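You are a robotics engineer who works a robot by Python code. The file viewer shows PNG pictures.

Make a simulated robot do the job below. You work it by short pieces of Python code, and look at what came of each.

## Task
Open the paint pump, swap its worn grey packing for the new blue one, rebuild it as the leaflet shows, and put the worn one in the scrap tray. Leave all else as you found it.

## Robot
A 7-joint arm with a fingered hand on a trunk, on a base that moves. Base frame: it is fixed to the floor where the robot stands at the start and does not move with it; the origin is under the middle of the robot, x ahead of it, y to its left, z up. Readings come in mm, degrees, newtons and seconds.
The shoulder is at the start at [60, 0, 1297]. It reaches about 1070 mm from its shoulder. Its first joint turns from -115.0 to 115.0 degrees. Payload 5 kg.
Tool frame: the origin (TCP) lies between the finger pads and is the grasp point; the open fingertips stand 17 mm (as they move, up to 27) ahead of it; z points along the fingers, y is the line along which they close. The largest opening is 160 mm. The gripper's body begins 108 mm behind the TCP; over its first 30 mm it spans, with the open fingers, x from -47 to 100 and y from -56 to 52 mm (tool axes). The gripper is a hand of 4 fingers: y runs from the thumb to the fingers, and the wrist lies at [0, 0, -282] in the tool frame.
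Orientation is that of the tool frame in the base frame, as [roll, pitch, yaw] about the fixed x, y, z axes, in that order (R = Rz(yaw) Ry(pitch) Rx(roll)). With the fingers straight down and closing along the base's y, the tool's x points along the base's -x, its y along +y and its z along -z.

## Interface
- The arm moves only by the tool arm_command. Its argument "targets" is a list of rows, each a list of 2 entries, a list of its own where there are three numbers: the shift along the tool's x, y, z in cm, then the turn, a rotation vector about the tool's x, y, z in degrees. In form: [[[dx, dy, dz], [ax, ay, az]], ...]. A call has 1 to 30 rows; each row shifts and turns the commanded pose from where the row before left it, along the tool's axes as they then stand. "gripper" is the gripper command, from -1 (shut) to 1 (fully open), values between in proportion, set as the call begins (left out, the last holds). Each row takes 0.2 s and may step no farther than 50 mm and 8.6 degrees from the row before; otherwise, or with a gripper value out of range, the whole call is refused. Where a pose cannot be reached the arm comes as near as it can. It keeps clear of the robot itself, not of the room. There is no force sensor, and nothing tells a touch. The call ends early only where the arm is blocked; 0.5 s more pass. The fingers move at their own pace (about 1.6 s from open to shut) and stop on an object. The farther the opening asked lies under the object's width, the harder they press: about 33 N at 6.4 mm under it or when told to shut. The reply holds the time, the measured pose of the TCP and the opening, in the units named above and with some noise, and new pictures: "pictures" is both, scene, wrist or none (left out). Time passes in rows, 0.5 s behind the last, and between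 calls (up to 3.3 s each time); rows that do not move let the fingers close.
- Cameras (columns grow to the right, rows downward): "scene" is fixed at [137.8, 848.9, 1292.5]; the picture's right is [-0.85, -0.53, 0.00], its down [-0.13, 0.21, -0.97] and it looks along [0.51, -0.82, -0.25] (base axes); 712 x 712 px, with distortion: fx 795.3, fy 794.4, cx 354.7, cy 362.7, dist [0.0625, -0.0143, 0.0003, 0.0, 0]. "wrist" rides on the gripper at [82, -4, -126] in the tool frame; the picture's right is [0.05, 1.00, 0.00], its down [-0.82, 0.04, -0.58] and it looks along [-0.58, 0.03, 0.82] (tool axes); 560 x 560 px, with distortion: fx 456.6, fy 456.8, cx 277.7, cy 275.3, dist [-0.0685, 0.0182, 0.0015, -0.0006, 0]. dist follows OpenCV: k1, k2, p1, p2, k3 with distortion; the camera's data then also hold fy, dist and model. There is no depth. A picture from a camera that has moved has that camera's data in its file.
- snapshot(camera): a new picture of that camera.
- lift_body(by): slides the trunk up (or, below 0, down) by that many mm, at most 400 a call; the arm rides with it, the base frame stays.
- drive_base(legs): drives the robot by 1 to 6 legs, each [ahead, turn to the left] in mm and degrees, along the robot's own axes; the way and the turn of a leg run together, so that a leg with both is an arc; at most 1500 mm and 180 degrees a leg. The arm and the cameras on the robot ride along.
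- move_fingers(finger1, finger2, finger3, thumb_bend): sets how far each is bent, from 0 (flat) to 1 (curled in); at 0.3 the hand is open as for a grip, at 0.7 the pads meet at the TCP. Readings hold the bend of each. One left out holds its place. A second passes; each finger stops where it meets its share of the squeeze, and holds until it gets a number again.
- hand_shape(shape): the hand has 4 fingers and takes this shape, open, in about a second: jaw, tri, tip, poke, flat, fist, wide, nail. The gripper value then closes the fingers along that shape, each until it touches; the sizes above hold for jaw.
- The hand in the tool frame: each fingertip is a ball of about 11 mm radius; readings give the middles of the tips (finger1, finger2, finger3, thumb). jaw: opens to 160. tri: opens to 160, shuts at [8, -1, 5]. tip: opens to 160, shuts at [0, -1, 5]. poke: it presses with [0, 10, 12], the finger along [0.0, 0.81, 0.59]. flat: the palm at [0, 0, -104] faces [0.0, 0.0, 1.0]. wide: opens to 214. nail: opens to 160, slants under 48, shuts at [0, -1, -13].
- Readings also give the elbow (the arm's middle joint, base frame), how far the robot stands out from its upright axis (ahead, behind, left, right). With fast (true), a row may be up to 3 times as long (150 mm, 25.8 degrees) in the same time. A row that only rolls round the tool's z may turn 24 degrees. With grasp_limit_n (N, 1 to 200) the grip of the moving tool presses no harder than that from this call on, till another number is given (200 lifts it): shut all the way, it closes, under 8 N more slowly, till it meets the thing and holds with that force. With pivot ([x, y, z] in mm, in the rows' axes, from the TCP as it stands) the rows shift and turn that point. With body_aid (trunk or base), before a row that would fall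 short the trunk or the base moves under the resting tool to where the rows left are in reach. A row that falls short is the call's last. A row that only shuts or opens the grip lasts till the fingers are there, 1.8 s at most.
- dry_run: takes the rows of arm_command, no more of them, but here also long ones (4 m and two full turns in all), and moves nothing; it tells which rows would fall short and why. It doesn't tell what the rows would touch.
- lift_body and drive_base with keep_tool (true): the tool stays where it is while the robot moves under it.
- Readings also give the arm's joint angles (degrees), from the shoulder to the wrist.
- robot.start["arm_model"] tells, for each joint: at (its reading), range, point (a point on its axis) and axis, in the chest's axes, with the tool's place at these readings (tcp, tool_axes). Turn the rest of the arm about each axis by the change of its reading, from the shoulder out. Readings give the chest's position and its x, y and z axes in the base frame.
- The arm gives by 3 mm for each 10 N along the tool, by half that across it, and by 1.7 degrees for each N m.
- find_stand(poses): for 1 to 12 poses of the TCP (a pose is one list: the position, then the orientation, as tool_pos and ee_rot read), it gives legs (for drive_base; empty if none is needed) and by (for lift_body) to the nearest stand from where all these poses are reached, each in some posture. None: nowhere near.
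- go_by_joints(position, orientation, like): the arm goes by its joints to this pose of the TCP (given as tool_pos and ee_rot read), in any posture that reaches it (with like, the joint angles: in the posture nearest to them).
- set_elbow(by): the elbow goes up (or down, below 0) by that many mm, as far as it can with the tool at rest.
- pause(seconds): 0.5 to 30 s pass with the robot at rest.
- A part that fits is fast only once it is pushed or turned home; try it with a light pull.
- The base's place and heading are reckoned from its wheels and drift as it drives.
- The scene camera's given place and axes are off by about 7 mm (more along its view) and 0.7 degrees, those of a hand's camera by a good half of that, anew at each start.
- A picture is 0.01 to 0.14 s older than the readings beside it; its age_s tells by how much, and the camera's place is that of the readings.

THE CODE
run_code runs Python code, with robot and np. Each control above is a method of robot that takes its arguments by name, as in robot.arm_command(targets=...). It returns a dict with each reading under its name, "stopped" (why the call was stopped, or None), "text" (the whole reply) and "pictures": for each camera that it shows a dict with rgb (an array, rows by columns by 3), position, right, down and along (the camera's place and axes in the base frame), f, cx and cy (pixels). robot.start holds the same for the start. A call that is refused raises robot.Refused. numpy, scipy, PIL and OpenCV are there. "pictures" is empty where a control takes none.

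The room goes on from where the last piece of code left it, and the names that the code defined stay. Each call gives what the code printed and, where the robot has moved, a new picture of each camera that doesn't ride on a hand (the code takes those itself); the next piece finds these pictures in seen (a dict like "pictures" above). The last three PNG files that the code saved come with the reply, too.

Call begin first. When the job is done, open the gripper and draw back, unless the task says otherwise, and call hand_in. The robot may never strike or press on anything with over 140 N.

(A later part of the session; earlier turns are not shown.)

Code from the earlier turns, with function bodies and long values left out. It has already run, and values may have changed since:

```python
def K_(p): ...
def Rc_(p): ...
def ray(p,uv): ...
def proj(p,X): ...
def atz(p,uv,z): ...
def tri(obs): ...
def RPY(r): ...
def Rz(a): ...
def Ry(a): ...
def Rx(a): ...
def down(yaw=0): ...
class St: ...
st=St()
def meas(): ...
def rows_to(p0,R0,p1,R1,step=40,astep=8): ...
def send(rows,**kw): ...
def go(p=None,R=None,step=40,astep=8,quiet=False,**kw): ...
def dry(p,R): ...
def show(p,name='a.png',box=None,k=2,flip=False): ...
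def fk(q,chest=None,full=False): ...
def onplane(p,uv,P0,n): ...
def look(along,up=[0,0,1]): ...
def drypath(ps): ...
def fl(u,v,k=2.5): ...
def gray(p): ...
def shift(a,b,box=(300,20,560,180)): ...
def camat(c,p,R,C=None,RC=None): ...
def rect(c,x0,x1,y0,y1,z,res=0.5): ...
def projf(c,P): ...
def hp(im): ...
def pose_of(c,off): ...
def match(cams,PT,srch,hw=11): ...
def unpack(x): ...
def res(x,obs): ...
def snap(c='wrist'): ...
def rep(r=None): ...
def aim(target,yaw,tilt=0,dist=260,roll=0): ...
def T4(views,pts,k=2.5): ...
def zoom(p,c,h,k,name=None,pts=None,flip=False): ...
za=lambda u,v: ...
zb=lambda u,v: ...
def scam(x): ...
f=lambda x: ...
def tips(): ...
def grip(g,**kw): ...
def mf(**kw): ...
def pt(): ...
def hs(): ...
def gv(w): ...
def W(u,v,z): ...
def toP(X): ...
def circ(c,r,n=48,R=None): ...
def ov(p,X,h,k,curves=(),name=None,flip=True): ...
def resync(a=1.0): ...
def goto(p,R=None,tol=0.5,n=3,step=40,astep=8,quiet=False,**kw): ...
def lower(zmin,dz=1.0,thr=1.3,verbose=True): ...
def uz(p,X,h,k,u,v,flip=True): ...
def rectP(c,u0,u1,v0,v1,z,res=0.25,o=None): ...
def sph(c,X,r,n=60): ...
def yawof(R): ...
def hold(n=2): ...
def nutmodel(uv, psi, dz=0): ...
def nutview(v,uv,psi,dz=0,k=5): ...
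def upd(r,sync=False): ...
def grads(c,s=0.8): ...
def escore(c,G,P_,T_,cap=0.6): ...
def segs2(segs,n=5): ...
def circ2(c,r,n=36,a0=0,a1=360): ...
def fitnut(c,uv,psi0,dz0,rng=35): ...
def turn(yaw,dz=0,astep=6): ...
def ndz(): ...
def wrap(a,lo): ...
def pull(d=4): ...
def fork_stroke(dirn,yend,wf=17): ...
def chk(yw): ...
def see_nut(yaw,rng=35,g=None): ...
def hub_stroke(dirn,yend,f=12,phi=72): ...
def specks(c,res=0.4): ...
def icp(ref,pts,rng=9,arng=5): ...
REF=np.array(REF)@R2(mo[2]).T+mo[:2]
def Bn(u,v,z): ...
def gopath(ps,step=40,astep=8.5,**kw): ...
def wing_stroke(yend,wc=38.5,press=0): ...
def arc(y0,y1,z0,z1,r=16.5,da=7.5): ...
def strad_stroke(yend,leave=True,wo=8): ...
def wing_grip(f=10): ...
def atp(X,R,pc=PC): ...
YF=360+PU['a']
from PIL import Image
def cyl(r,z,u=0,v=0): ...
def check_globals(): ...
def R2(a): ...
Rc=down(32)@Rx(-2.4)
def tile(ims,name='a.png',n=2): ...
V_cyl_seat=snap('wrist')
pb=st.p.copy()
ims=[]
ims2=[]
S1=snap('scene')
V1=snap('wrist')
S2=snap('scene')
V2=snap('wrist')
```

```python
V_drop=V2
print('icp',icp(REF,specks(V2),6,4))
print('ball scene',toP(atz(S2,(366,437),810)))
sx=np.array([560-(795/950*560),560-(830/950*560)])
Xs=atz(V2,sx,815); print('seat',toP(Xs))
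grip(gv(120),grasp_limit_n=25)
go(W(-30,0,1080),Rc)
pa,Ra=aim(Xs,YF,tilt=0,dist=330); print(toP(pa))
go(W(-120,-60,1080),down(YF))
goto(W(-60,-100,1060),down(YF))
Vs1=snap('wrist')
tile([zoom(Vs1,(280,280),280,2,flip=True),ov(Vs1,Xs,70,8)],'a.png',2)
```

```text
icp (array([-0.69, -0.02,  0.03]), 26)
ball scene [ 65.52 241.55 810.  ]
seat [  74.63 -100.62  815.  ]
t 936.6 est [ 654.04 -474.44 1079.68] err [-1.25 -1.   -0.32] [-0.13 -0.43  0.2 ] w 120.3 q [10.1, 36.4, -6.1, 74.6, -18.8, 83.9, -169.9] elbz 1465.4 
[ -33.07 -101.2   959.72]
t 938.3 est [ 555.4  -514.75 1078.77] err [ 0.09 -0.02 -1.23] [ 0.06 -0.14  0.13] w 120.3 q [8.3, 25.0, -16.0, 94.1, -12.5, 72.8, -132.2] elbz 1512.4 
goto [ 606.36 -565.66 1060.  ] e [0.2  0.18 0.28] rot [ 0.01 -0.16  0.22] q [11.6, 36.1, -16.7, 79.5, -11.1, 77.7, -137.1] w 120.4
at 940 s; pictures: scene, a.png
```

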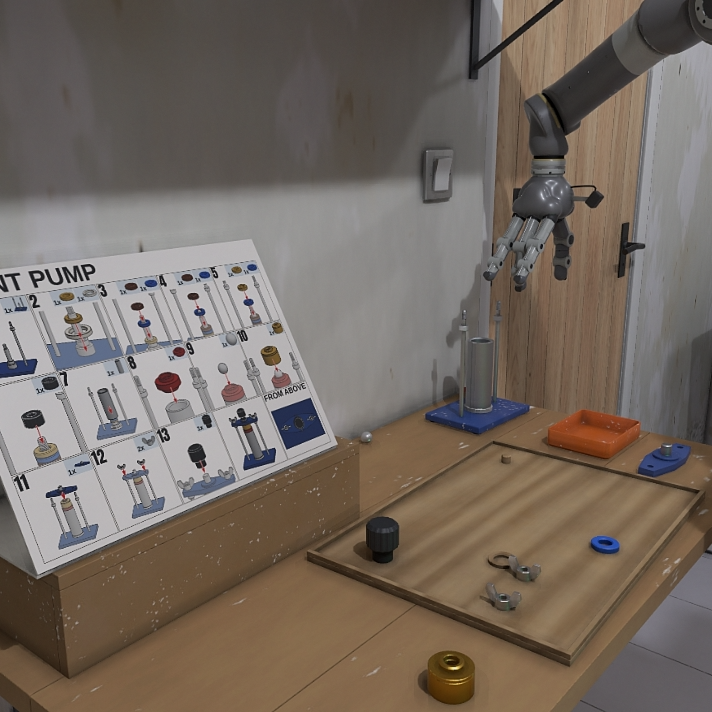

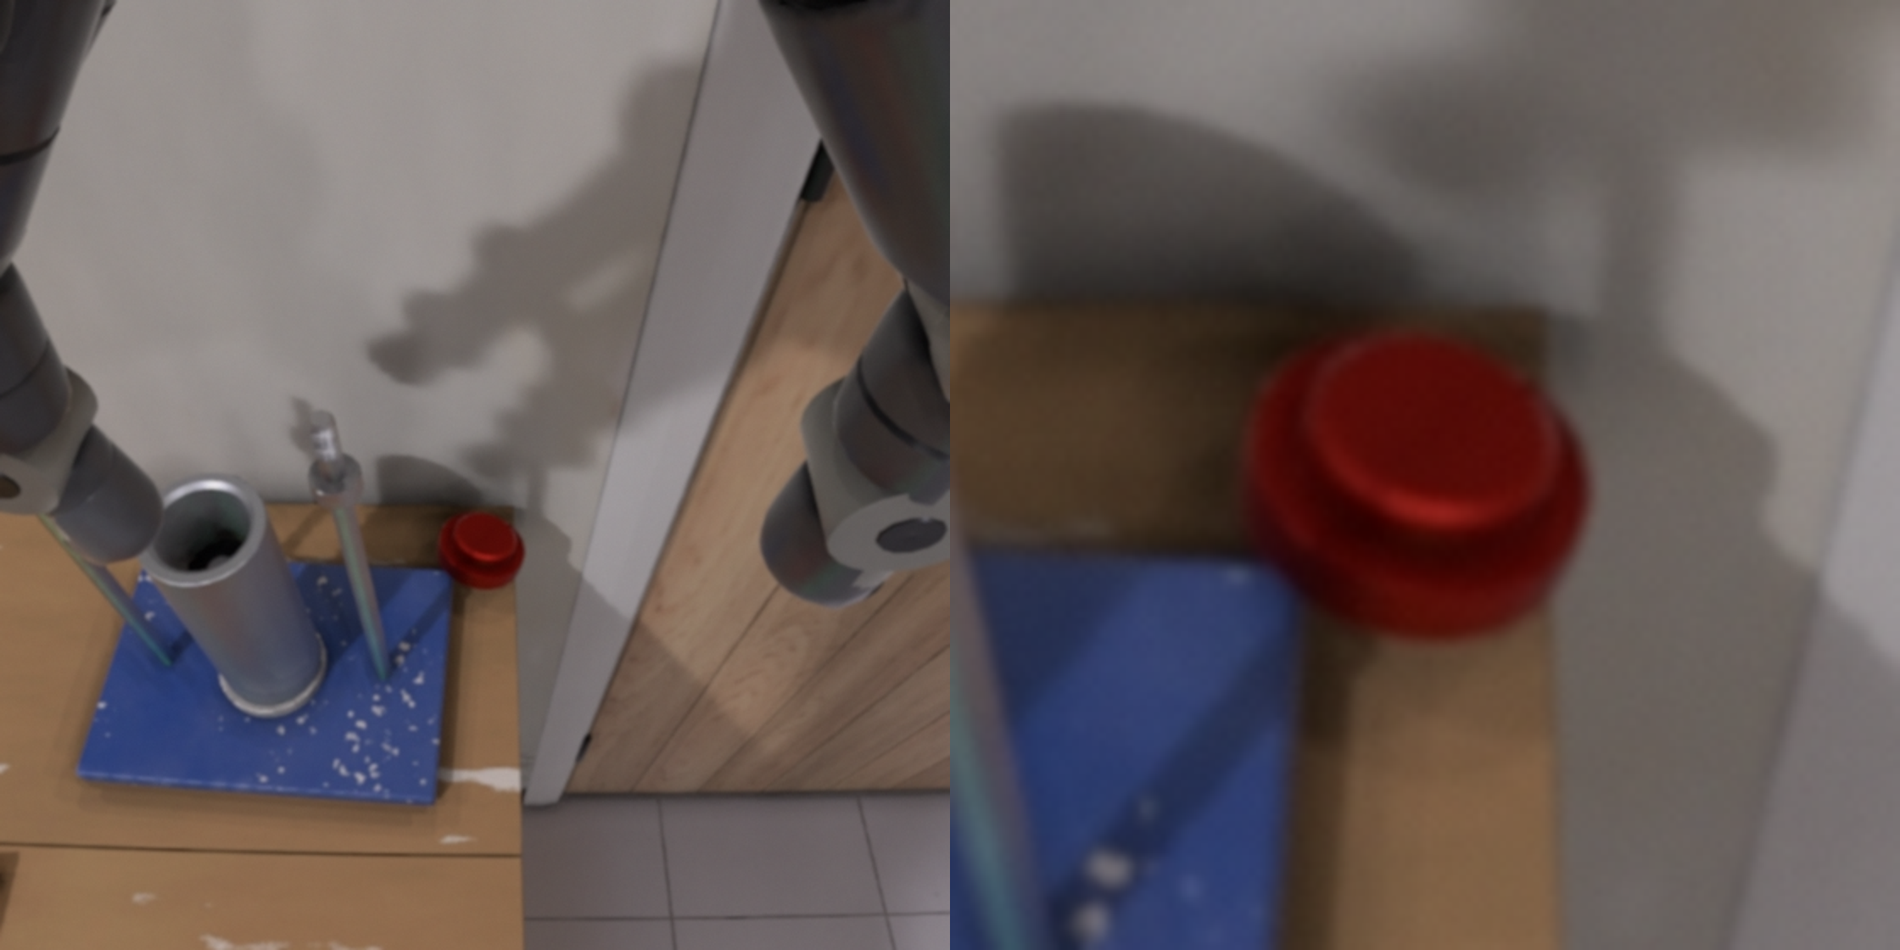

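```python
def redmask(V):
    a=V['rgb'].astype(float)
    return (a[...,0]>2.2*a[...,1])&(a[...,0]>2.2*a[...,2])&(a[...,0]>25)
import cv2
from scipy import ndimage as ndi
def redc(V,X,h=60):
    c=projf(V,X); m=redmask(V); yy,xx=np.mgrid[:m.shape[0],:m.shape[1]]
    m&=(abs(xx-c[0])<h)&(abs(yy-c[1])<h); m=ndi.binary_fill_holes(ndi.binary_opening(m))
    return xx[m].mean(),yy[m].mean(),m.sum()
print(redc(Vs1,Xs))
robot.pause(seconds=4); hold(1)
Vs1b=snap('wrist'); print(redc(Vs1b,Xs))
goto(W(-10,-200,1035),down(25))
Vs2=snap('wrist')
goto(W(-130,-230,930),down(15)@Ry(-0),step=25)
Vs3=snap('wrist')
tile([zoom(Vs2,(280,280),280,1,flip=True),zoom(Vs3,(280,280),280,1,flip=True),ov(Vs2,Xs,56,5),ov(Vs3,Xs,56,5)],'a.png',2)
```

```text
(np.float64(276.68119139547713), np.float64(235.28792057363486), np.int64(1813))
(np.float64(276.6188637617209), np.float64(235.3254274682846), np.int64(1813))
goto [ 635.89 -673.5  1035.  ] e [-0.11 -0.32  0.16] rot [-0.09 -0.11  0.35] q [33.4, 50.7, 9.0, 56.2, -32.8, 87.3, -173.0] w 120.4
goto [ 512.34 -679.51  930.  ] e [-0.07 -0.48  0.25] rot [ 0.11 -0.02  0.3 ] q [42.2, 43.3, 8.6, 86.6, -23.4, 59.3, -158.9] w 120.4
at 949 s; pictures: scene, a.png
```

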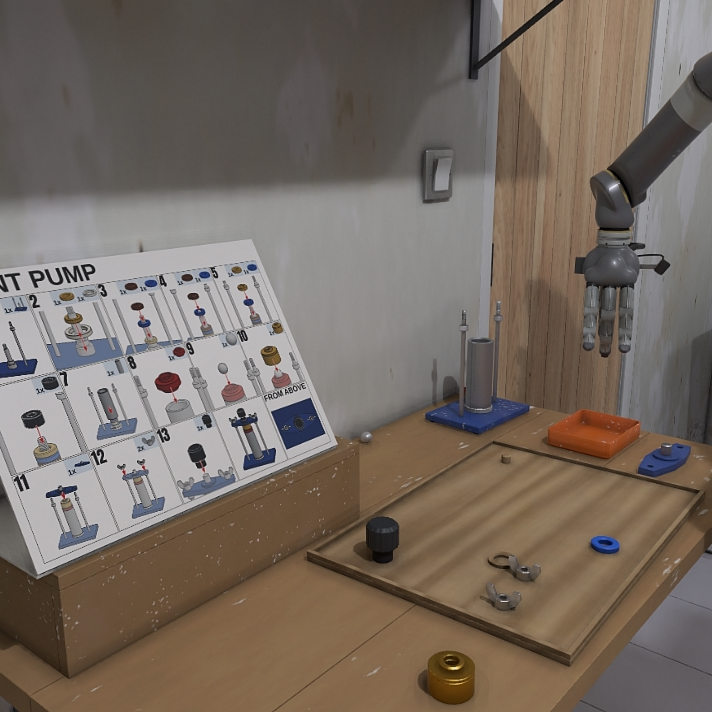

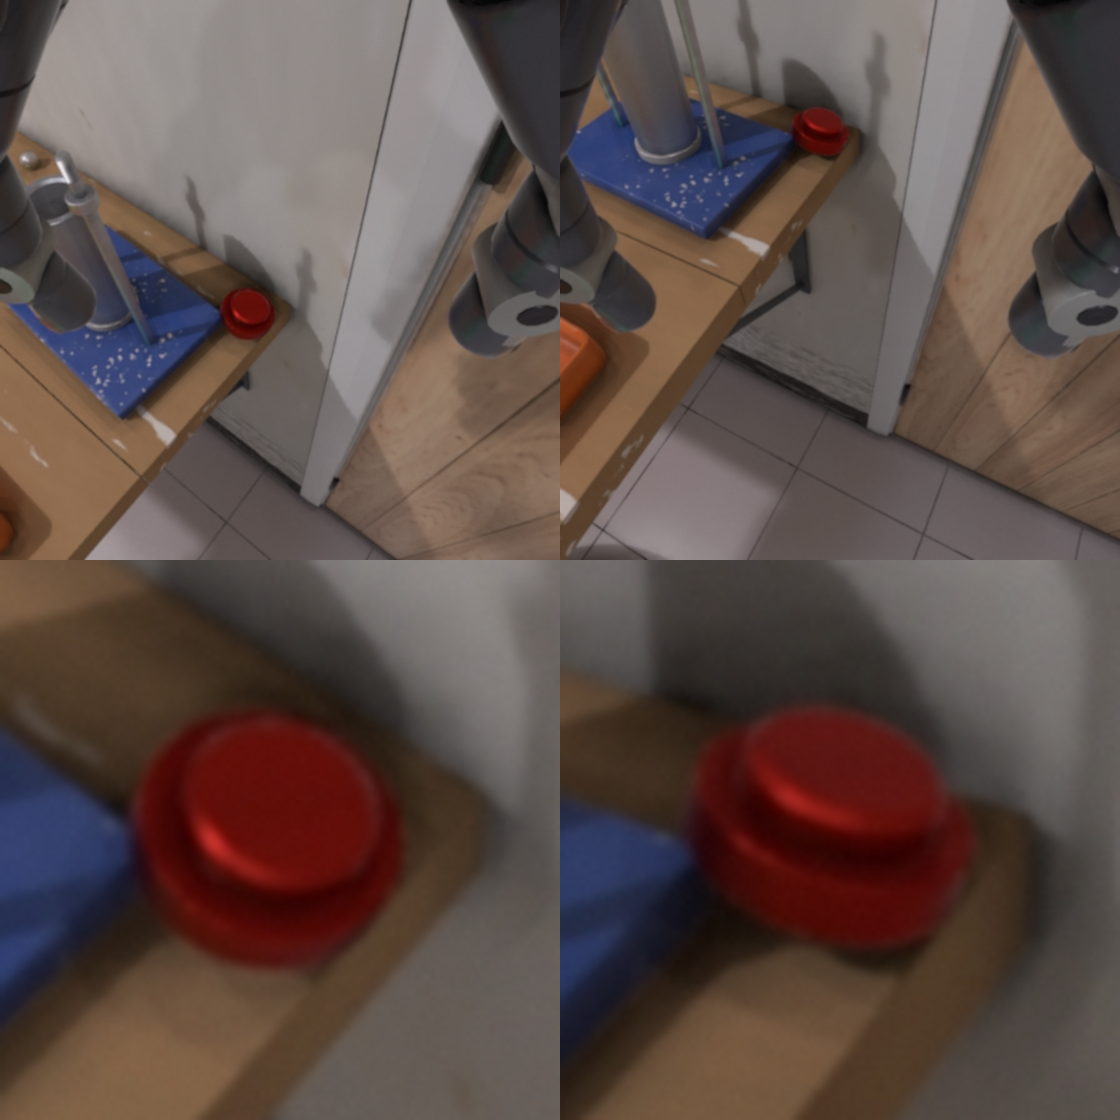

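```python
grip(gv(100))
goto(W(-10,-205,875),down(25),step=20)
Vs4=snap('wrist')
pa,Ra=aim(Xs,25,tilt=-40,dist=290); print(toP(pa))
go(W(-60,-215,875),down(25))
print(drypath([(pa,Ra)]))
goto(pa,Ra,step=20)
Vs5=snap('wrist')
tile([zoom(Vs4,(280,280),280,1,flip=True),zoom(Vs5,(280,280),280,1,flip=True),ov(Vs4,Xs,70,4),ov(Vs5,Xs,70,4)],'a.png',2)
```

```text
goto [ 634.91 -678.4   875.  ] e [ 0.18 -0.01  0.06] rot [-0.01  0.04  0.18] q [34.3, 61.6, 9.8, 60.1, -29.2, 69.4, -165.2] w 99.6
[ -36.01 -181.34  846.08]
t 953.9 est [ 585.42 -678.59  873.67] err [ 1.5  -0.13 -1.33] [-0.12 -0.17  0.18] w 99.7 q [38.2, 55.4, 10.5, 73.0, -27.4, 61.2, -163.7] elbz 1366.3 
every row is in reach

True
trunk z 1176.0 -> 1177.6
trunk z 1177.6 -> 1174.5
trunk z 1174.5 -> 1177.6
goto [ 614.01 -650.12  846.08] e [0.21 0.   0.44] rot [-0.31 -0.03  0.22] q [78.1, 73.6, 54.1, 86.7, -31.3, 35.6, -169.2] w 99.7
at 957 s; pictures: scene, a.png
```

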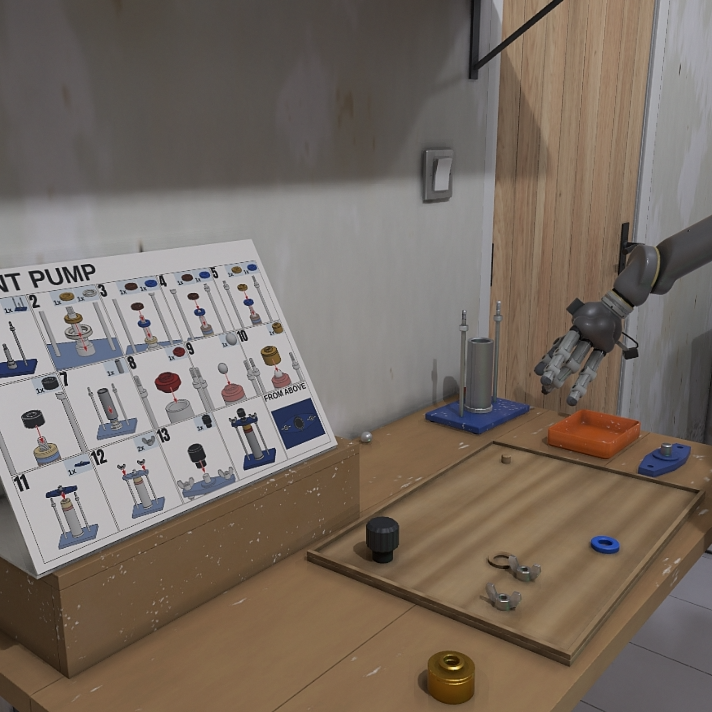

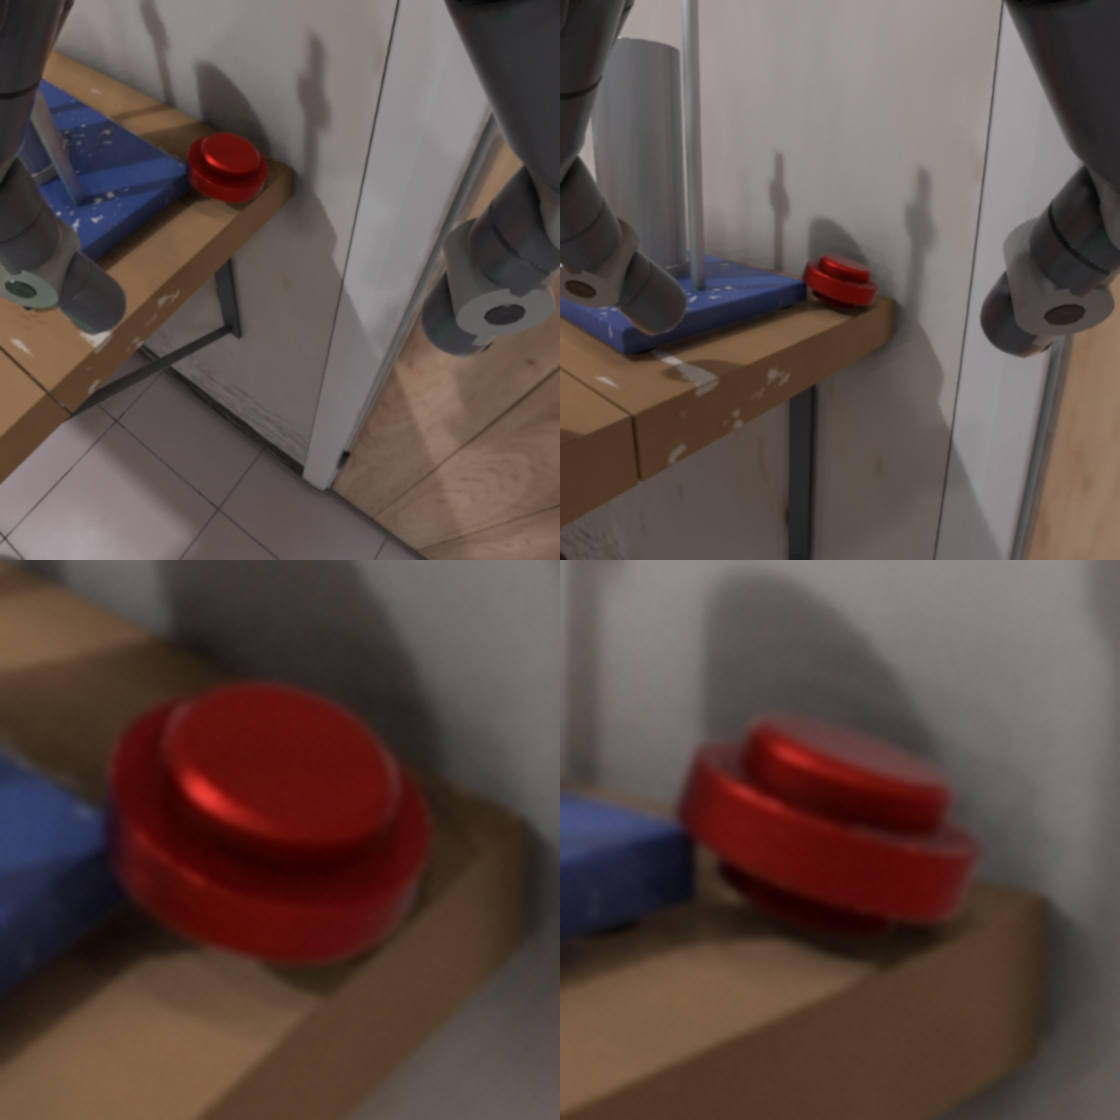

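```python
from scipy.optimize import least_squares
from scipy.spatial import ConvexHull
def redsoft(V):
    a=V['rgb'].astype(float)+1
    return a[...,0]/(a[...,1]+a[...,2]+4)
def contour_red(V,X,h=70,thr=1.25):
    c=projf(V,X); s=cv2.GaussianBlur(redsoft(V),(0,0),0.6); k=4
    x0,y0=int(c[0]-h),int(c[1]-h); x0=max(x0,0); y0=max(y0,0)
    sub=cv2.resize(s[y0:y0+2*h,x0:x0+2*h],None,fx=k,fy=k,interpolation=cv2.INTER_LINEAR)
    m=ndi.binary_fill_holes(ndi.binary_opening(sub>thr,iterations=3)).astype(np.uint8)
    cs,_=cv2.findContours(m,cv2.RETR_EXTERNAL,cv2.CHAIN_APPROX_NONE)
    cc=max(cs,key=len)[:,0,:].astype(float)
    return (cc[::6]+0.5)/k-0.5+np.array([x0,y0])
def axframe(n):
    n=n/np.linalg.norm(n); a=np.cross([0,1,0],n); a/=np.linalg.norm(a); return np.column_stack([a,np.cross(n,a),n])
def ringpts(c,Rm,r,z,n=40):
    t=np.linspace(0,2*np.pi,n,endpoint=False)
    return c+(Rm@np.array([r*np.cos(t),r*np.sin(t),np.full(n,z)])).T
def sdist(poly,P):
    h=ConvexHull(poly); return (P@h.equations[:,:2].T+h.equations[:,2]).max(1)
def seatparts(x):
    c=W(*x[:3]); d=W(x[3],x[4],1)-W(0,0,0); Rm=axframe(d)
    rf,hf,rs,hs_,rb,hb=x[5:11]
    return [np.vstack([ringpts(c,Rm,rf,-hf/2),ringpts(c,Rm,rf,hf/2)]),np.vstack([ringpts(c,Rm,rs,0),ringpts(c,Rm,rs,hf/2+hs_)]),np.vstack([ringpts(c,Rm,rb,0),ringpts(c,Rm,rb,-hf/2-hb)])]
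VS=[V_drop,Vs1,Vs2,Vs3,Vs4,Vs5]; CS=[contour_red(V,Xs) for V in VS]
def rs_(x):
    ps=seatparts(x); out=[]
    for i,(V,C) in enumerate(zip(VS,CS)):
        o=x[11+2*i:13+2*i]
        out.append(np.min([sdist(projf(V,P)+o,C) for P in ps],0)); out.append(o*2.0)
    out.append((x[5:11]-np.array([23.5,10.5,17,7,15,6]))*1.0)
    return np.concatenate(out)
x0=np.r_[72,-100,815,0.1,-0.2,23.5,10.5,17,7,15,6,np.zeros(12)]
sol=least_squares(rs_,x0,loss='soft_l1',f_scale=0.7); xs_=sol.x; print(xs_.round(2),np.sqrt(np.mean(sol.fun**2)))
tile([ov(V,W(*xs_[:3]),50,6,seatparts(xs_)) for V in VS],'a.png',3)
```

```text
[ 72.96 -99.98 817.58   0.19  -0.24  23.38   8.7   16.24   7.95  11.88
   5.46  -0.78   0.11   0.82  -0.9   -0.67  -0.49   0.14  -1.49  -0.17
   0.58   1.95  -6.13] 1.2357038855491302
at 957 s; pictures: a.png
```

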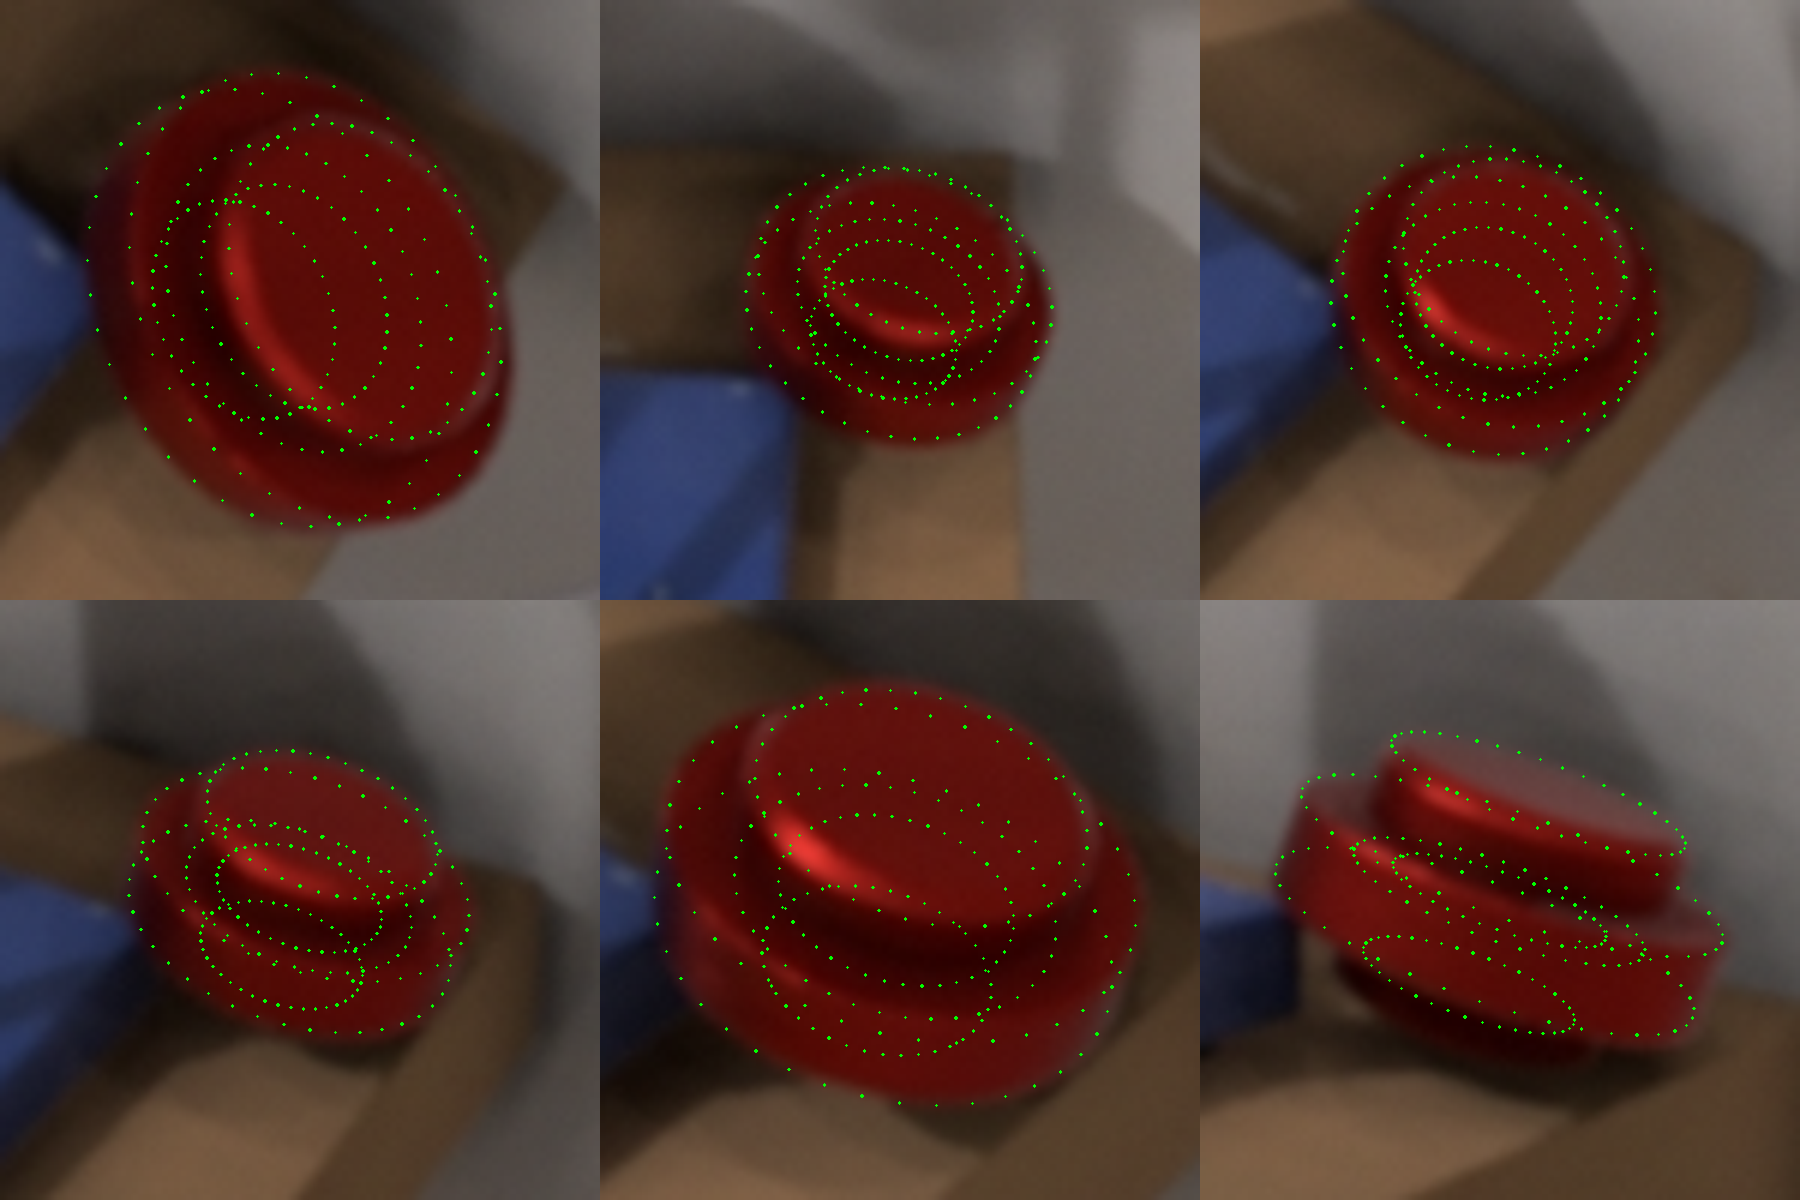

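```python
go(W(-110,-215,900),down(15),step=25)
gopath([(W(-200,-150,1050),down(0)),(Bn(-350,300,1120),down(-20)),(np.array([340,400,1090.]),down(-64.5))],step=45)
Sx=snap('scene'); cp=np.array(Sx['position'])
tcp=np.array([340,400,1090.])
d=cp-(tcp+np.array([0,0,70])); d/=np.linalg.norm(d)
yv=np.cross([0,0,-1.],d); yv/=np.linalg.norm(yv); Rprof=np.column_stack([d,yv,np.cross(d,yv)])
print(Rprof.round(2), drypath([(tcp,Rprof)]))
goto(tcp,Rprof)
PROF={}
for w in [160,100,60,20]:
    grip(gv(w)); hold(1); PROF[w]=(snap('scene'),snap('wrist'),tips().copy(),st.e.copy(),st.eR.copy(),list(st.last['bend'].values()) if isinstance(st.last['bend'],dict) else st.last['bend'])
def rectT(item,x=0,ys=(-150,160),zs=(-300,30),k=3):
    S,_,_,e,eR,_=item
    yy,zz=np.meshgrid(np.arange(ys[0],ys[1],1/k),np.arange(zs[0],zs[1],1/k))
    P=e+(eR@np.array([np.full(yy.size,x),yy.ravel(),zz.ravel()])).T
    uv=projf(S,P).reshape(yy.shape+(2,)).astype(np.float32)
    im=cv2.remap(S['rgb'],uv[...,0],uv[...,1],cv2.INTER_CUBIC)
    im=np.clip(im*1.5,0,255).astype(np.uint8)
    for y in range(-140,160,20):
        for z in range(-300,30,20):
            cv2.circle(im,(int((y-ys[0])*k),int((z-zs[0])*k)),3 if (y%100==0 and z%100==0) else 1,(0,255,0),-1)
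    for t in item[2]: cv2.circle(im,(int((t[1]-ys[0])*k),int((t[2]-zs[0])*k)),4,(255,0,0),-1)
    return im
tile([rectT(PROF[w]) for w in [160,60]],'a.png',2)
tile([rectT(PROF[w]) for w in [100,20]],'b.png',2)
for w in PROF: print(w,PROF[w][2].tolist(),PROF[w][5])
```

```text
t 958.9 est [ 535.26 -670.49  899.28] err [ 0.38 -1.79 -0.72] [-0.1  -0.04  0.31] w 99.7 q [55.0, 51.5, 31.7, 84.5, -47.8, 61.8, -142.5] elbz 1391.7 
every row is in reach

[[-0.39  0.91 -0.11]
 [ 0.88  0.4   0.24]
 [ 0.27  0.   -0.96]] True
goto [ 340.  400. 1090.] e [0.68 0.34 0.51] rot [ 0.08 -0.1   0.25] q [-41.6, 50.2, 51.7, 67.1, -51.3, 78.0, 33.7] w 99.7
160 [[29.6, 124.8, -15.4], [-0.3, 91.4, 5.9], [-29.8, 121.9, -11.6], [0.4, -92.7, 3.8]] [0.01, 0.3, 0.03, 0.26]
100 [[29.6, 124.8, -15.4], [0.0, 59.4, 5.9], [-30.3, 119.2, -10.4], [0.2, -62.2, 3.3]] [0.01, 0.45, 0.04, 0.45]
60 [[29.9, 125.3, -15.2], [0.3, 39.7, 6.6], [-30.3, 122.8, -13.3], [-0.1, -42.9, 3.8]] [0.01, 0.55, 0.02, 0.55]
20 [[30.3, 125.0, -15.3], [-0.6, 19.9, 6.2], [-29.0, 124.8, -14.8], [0.2, -23.2, 4.2]] [0.01, 0.65, 0.01, 0.65]
at 975 s; pictures: scene, a.png, b.png
```

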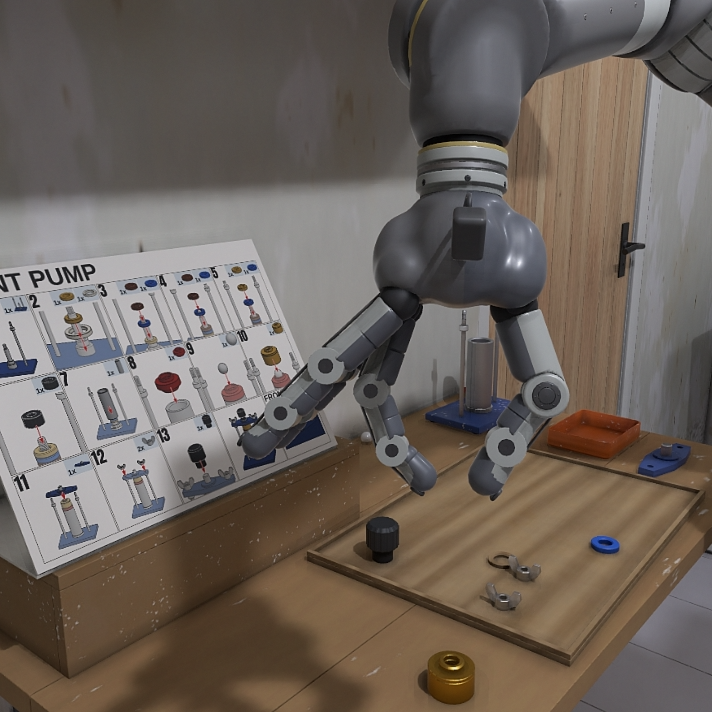

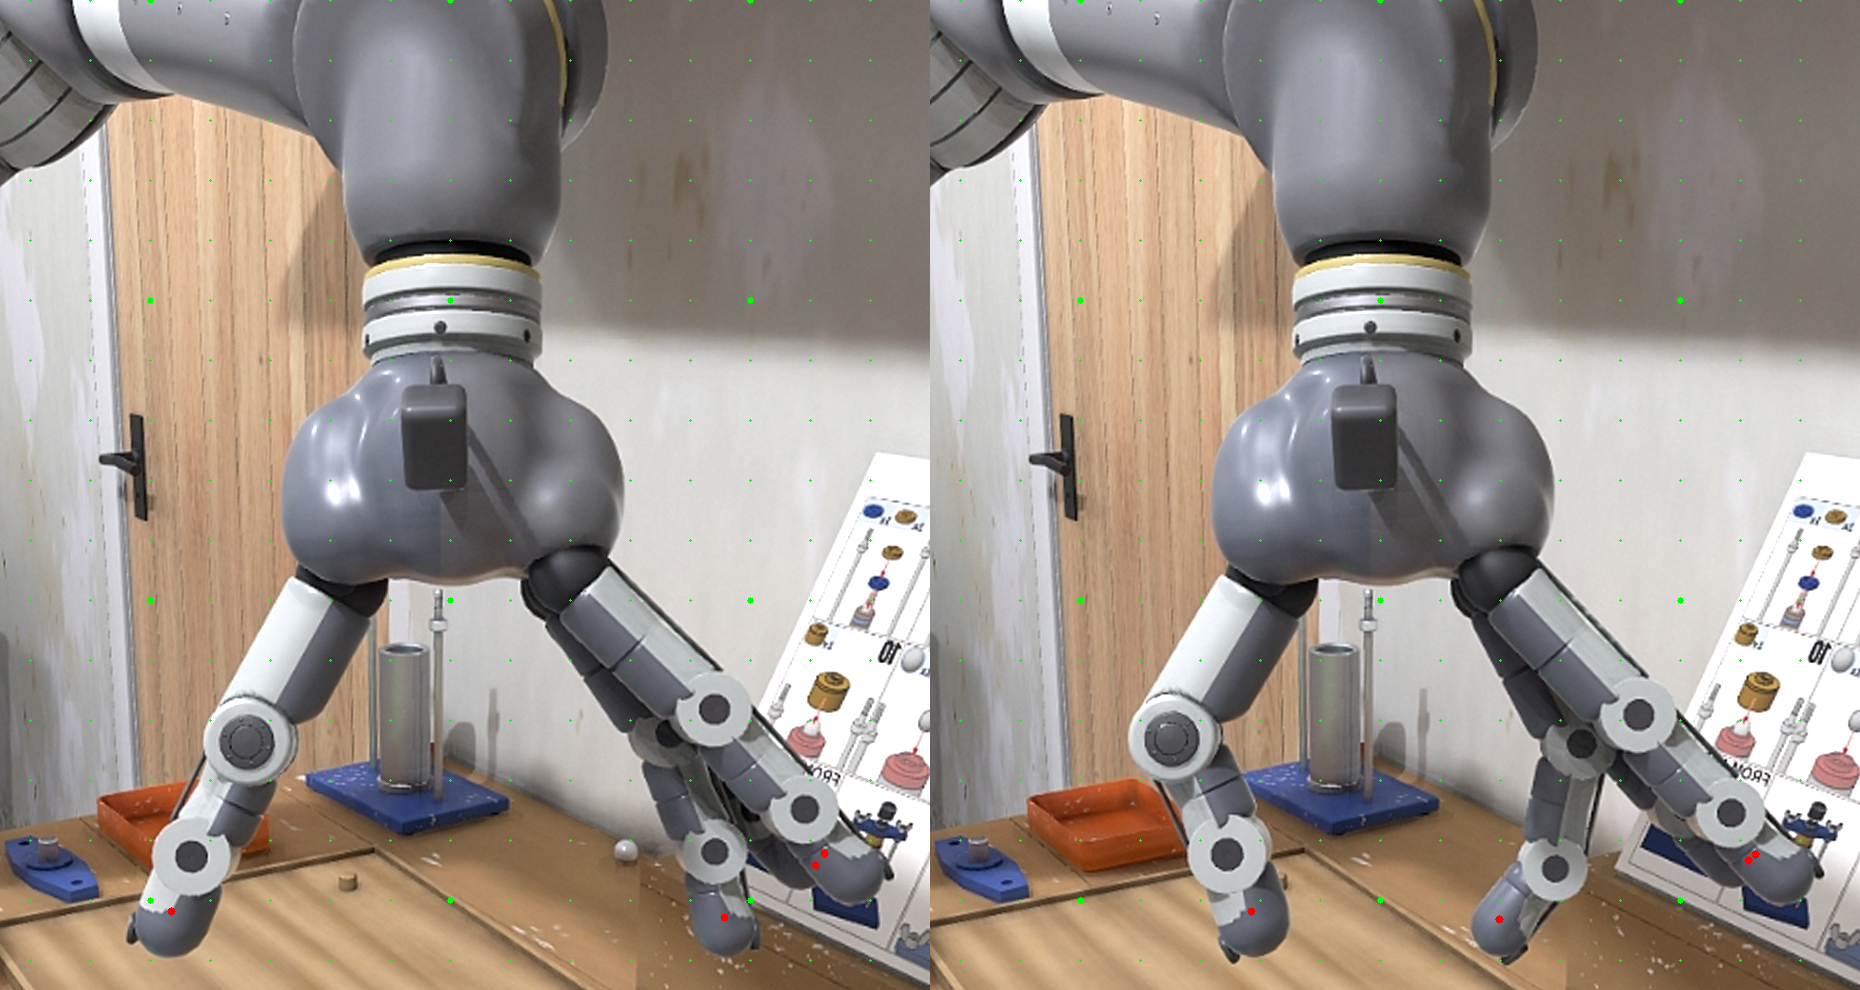

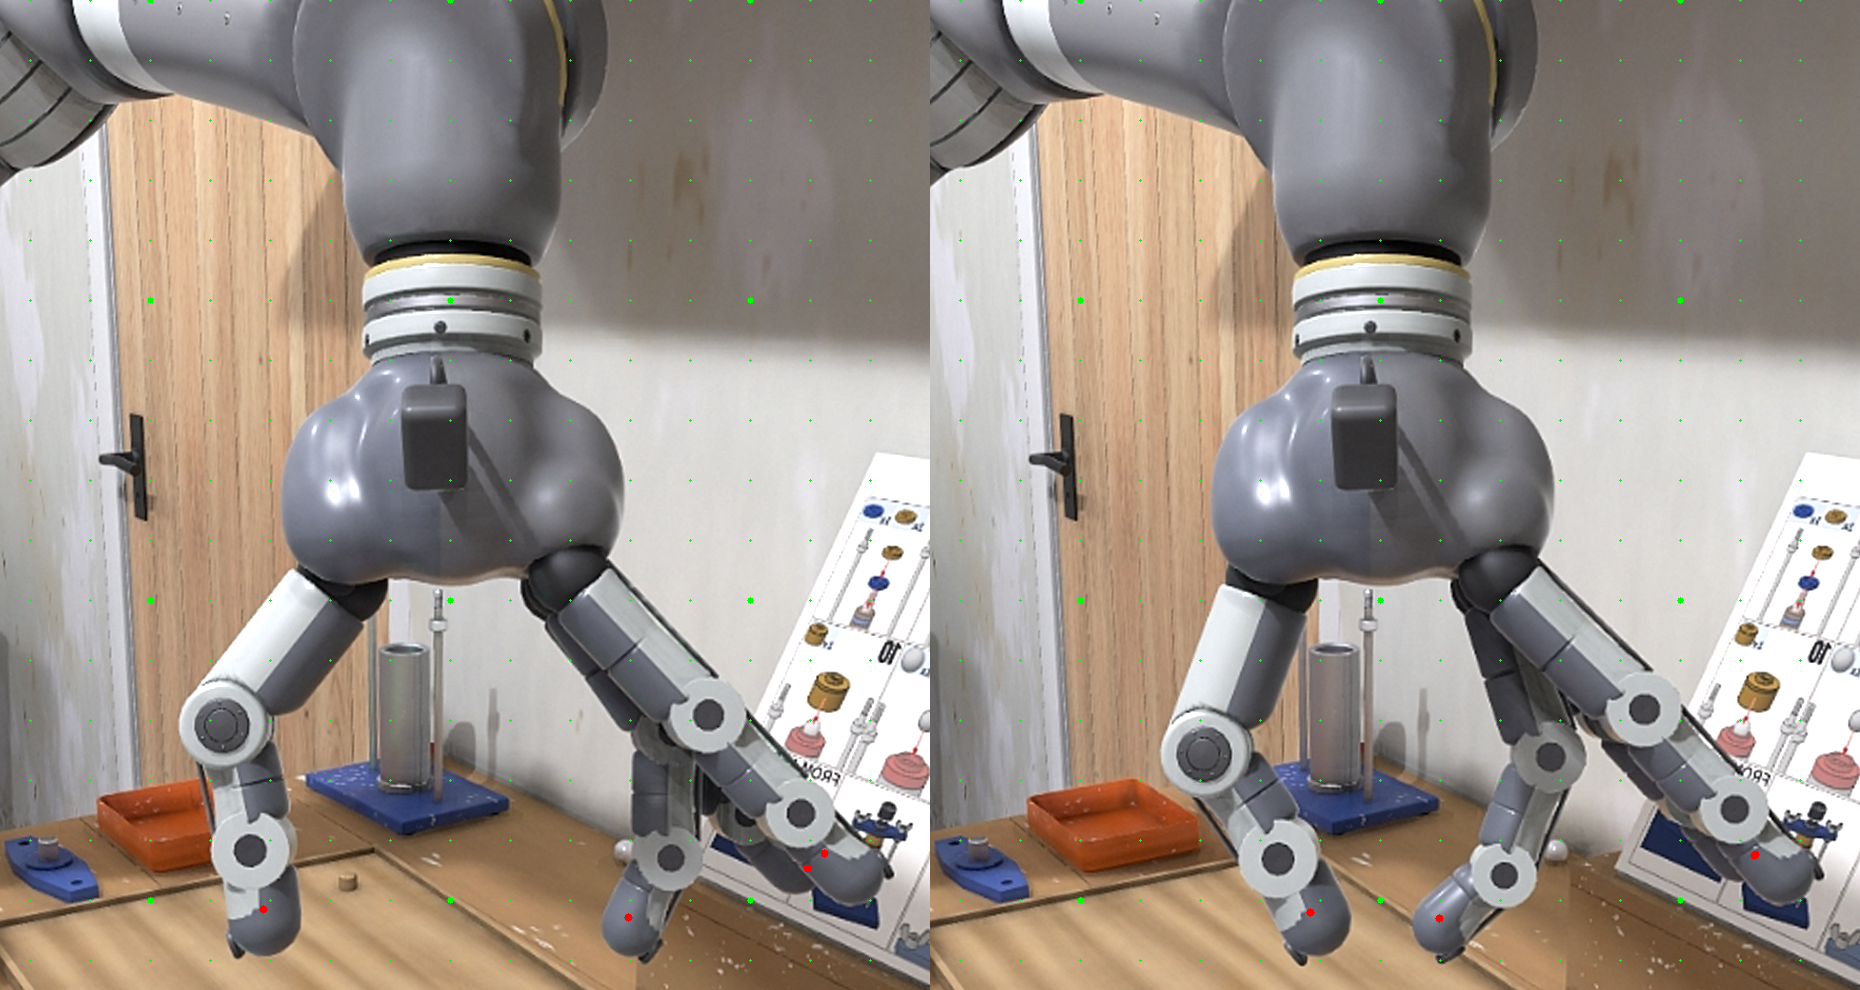

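```python
r=robot.hand_shape(shape='nail'); upd(r)
PN={}
for w in [60,48,40,34,25,15]:
    grip(gv(w)); hold(1); PN[w]=(snap('scene'),snap('wrist'),tips().copy(),st.e.copy(),st.eR.copy(),st.last['width'])
    print(w,st.last['width'],tips()[[1,3]].tolist(),st.last['bend'])
tile([rectT(PN[w],ys=(-90,90),zs=(-90,30),k=5) for w in PN],'a.png',2)
r=robot.hand_shape(shape='tip'); upd(r)
grip(gv(36)); hold(1); PROF[36]=(snap('scene'),snap('wrist'),tips().copy(),st.e.copy(),st.eR.copy(),0)
Image.fromarray(rectT(PROF[36],ys=(-70,70),zs=(-50,30),k=10)).save('b.png')
```

```text
60 58.2 [[0.3, 39.6, -2.7], [0.3, -41.8, -4.9]] [0.02, 0.57, 0.02, 0.44]
48 48.7 [[-0.3, 34.1, -11.0], [-0.1, -36.4, -12.8]] [0.02, 0.62, 0.01, 0.46]
40 38.7 [[-0.1, 30.3, -12.8], [0.2, -31.6, -14.3]] [0.02, 0.64, 0.01, 0.5]
34 33.2 [[0.0, 26.6, -12.3], [0.3, -28.8, -14.1]] [0.01, 0.66, 0.01, 0.51]
25 23.4 [[0.2, 22.9, -12.1], [0.1, -25.3, -14.3]] [0.01, 0.69, 0.02, 0.54]
15 12.6 [[-0.1, 16.8, -11.9], [-0.4, -19.3, -13.8]] [0.01, 0.72, 0.02, 0.57]
at 991 s; pictures: scene, a.png, b.png
```

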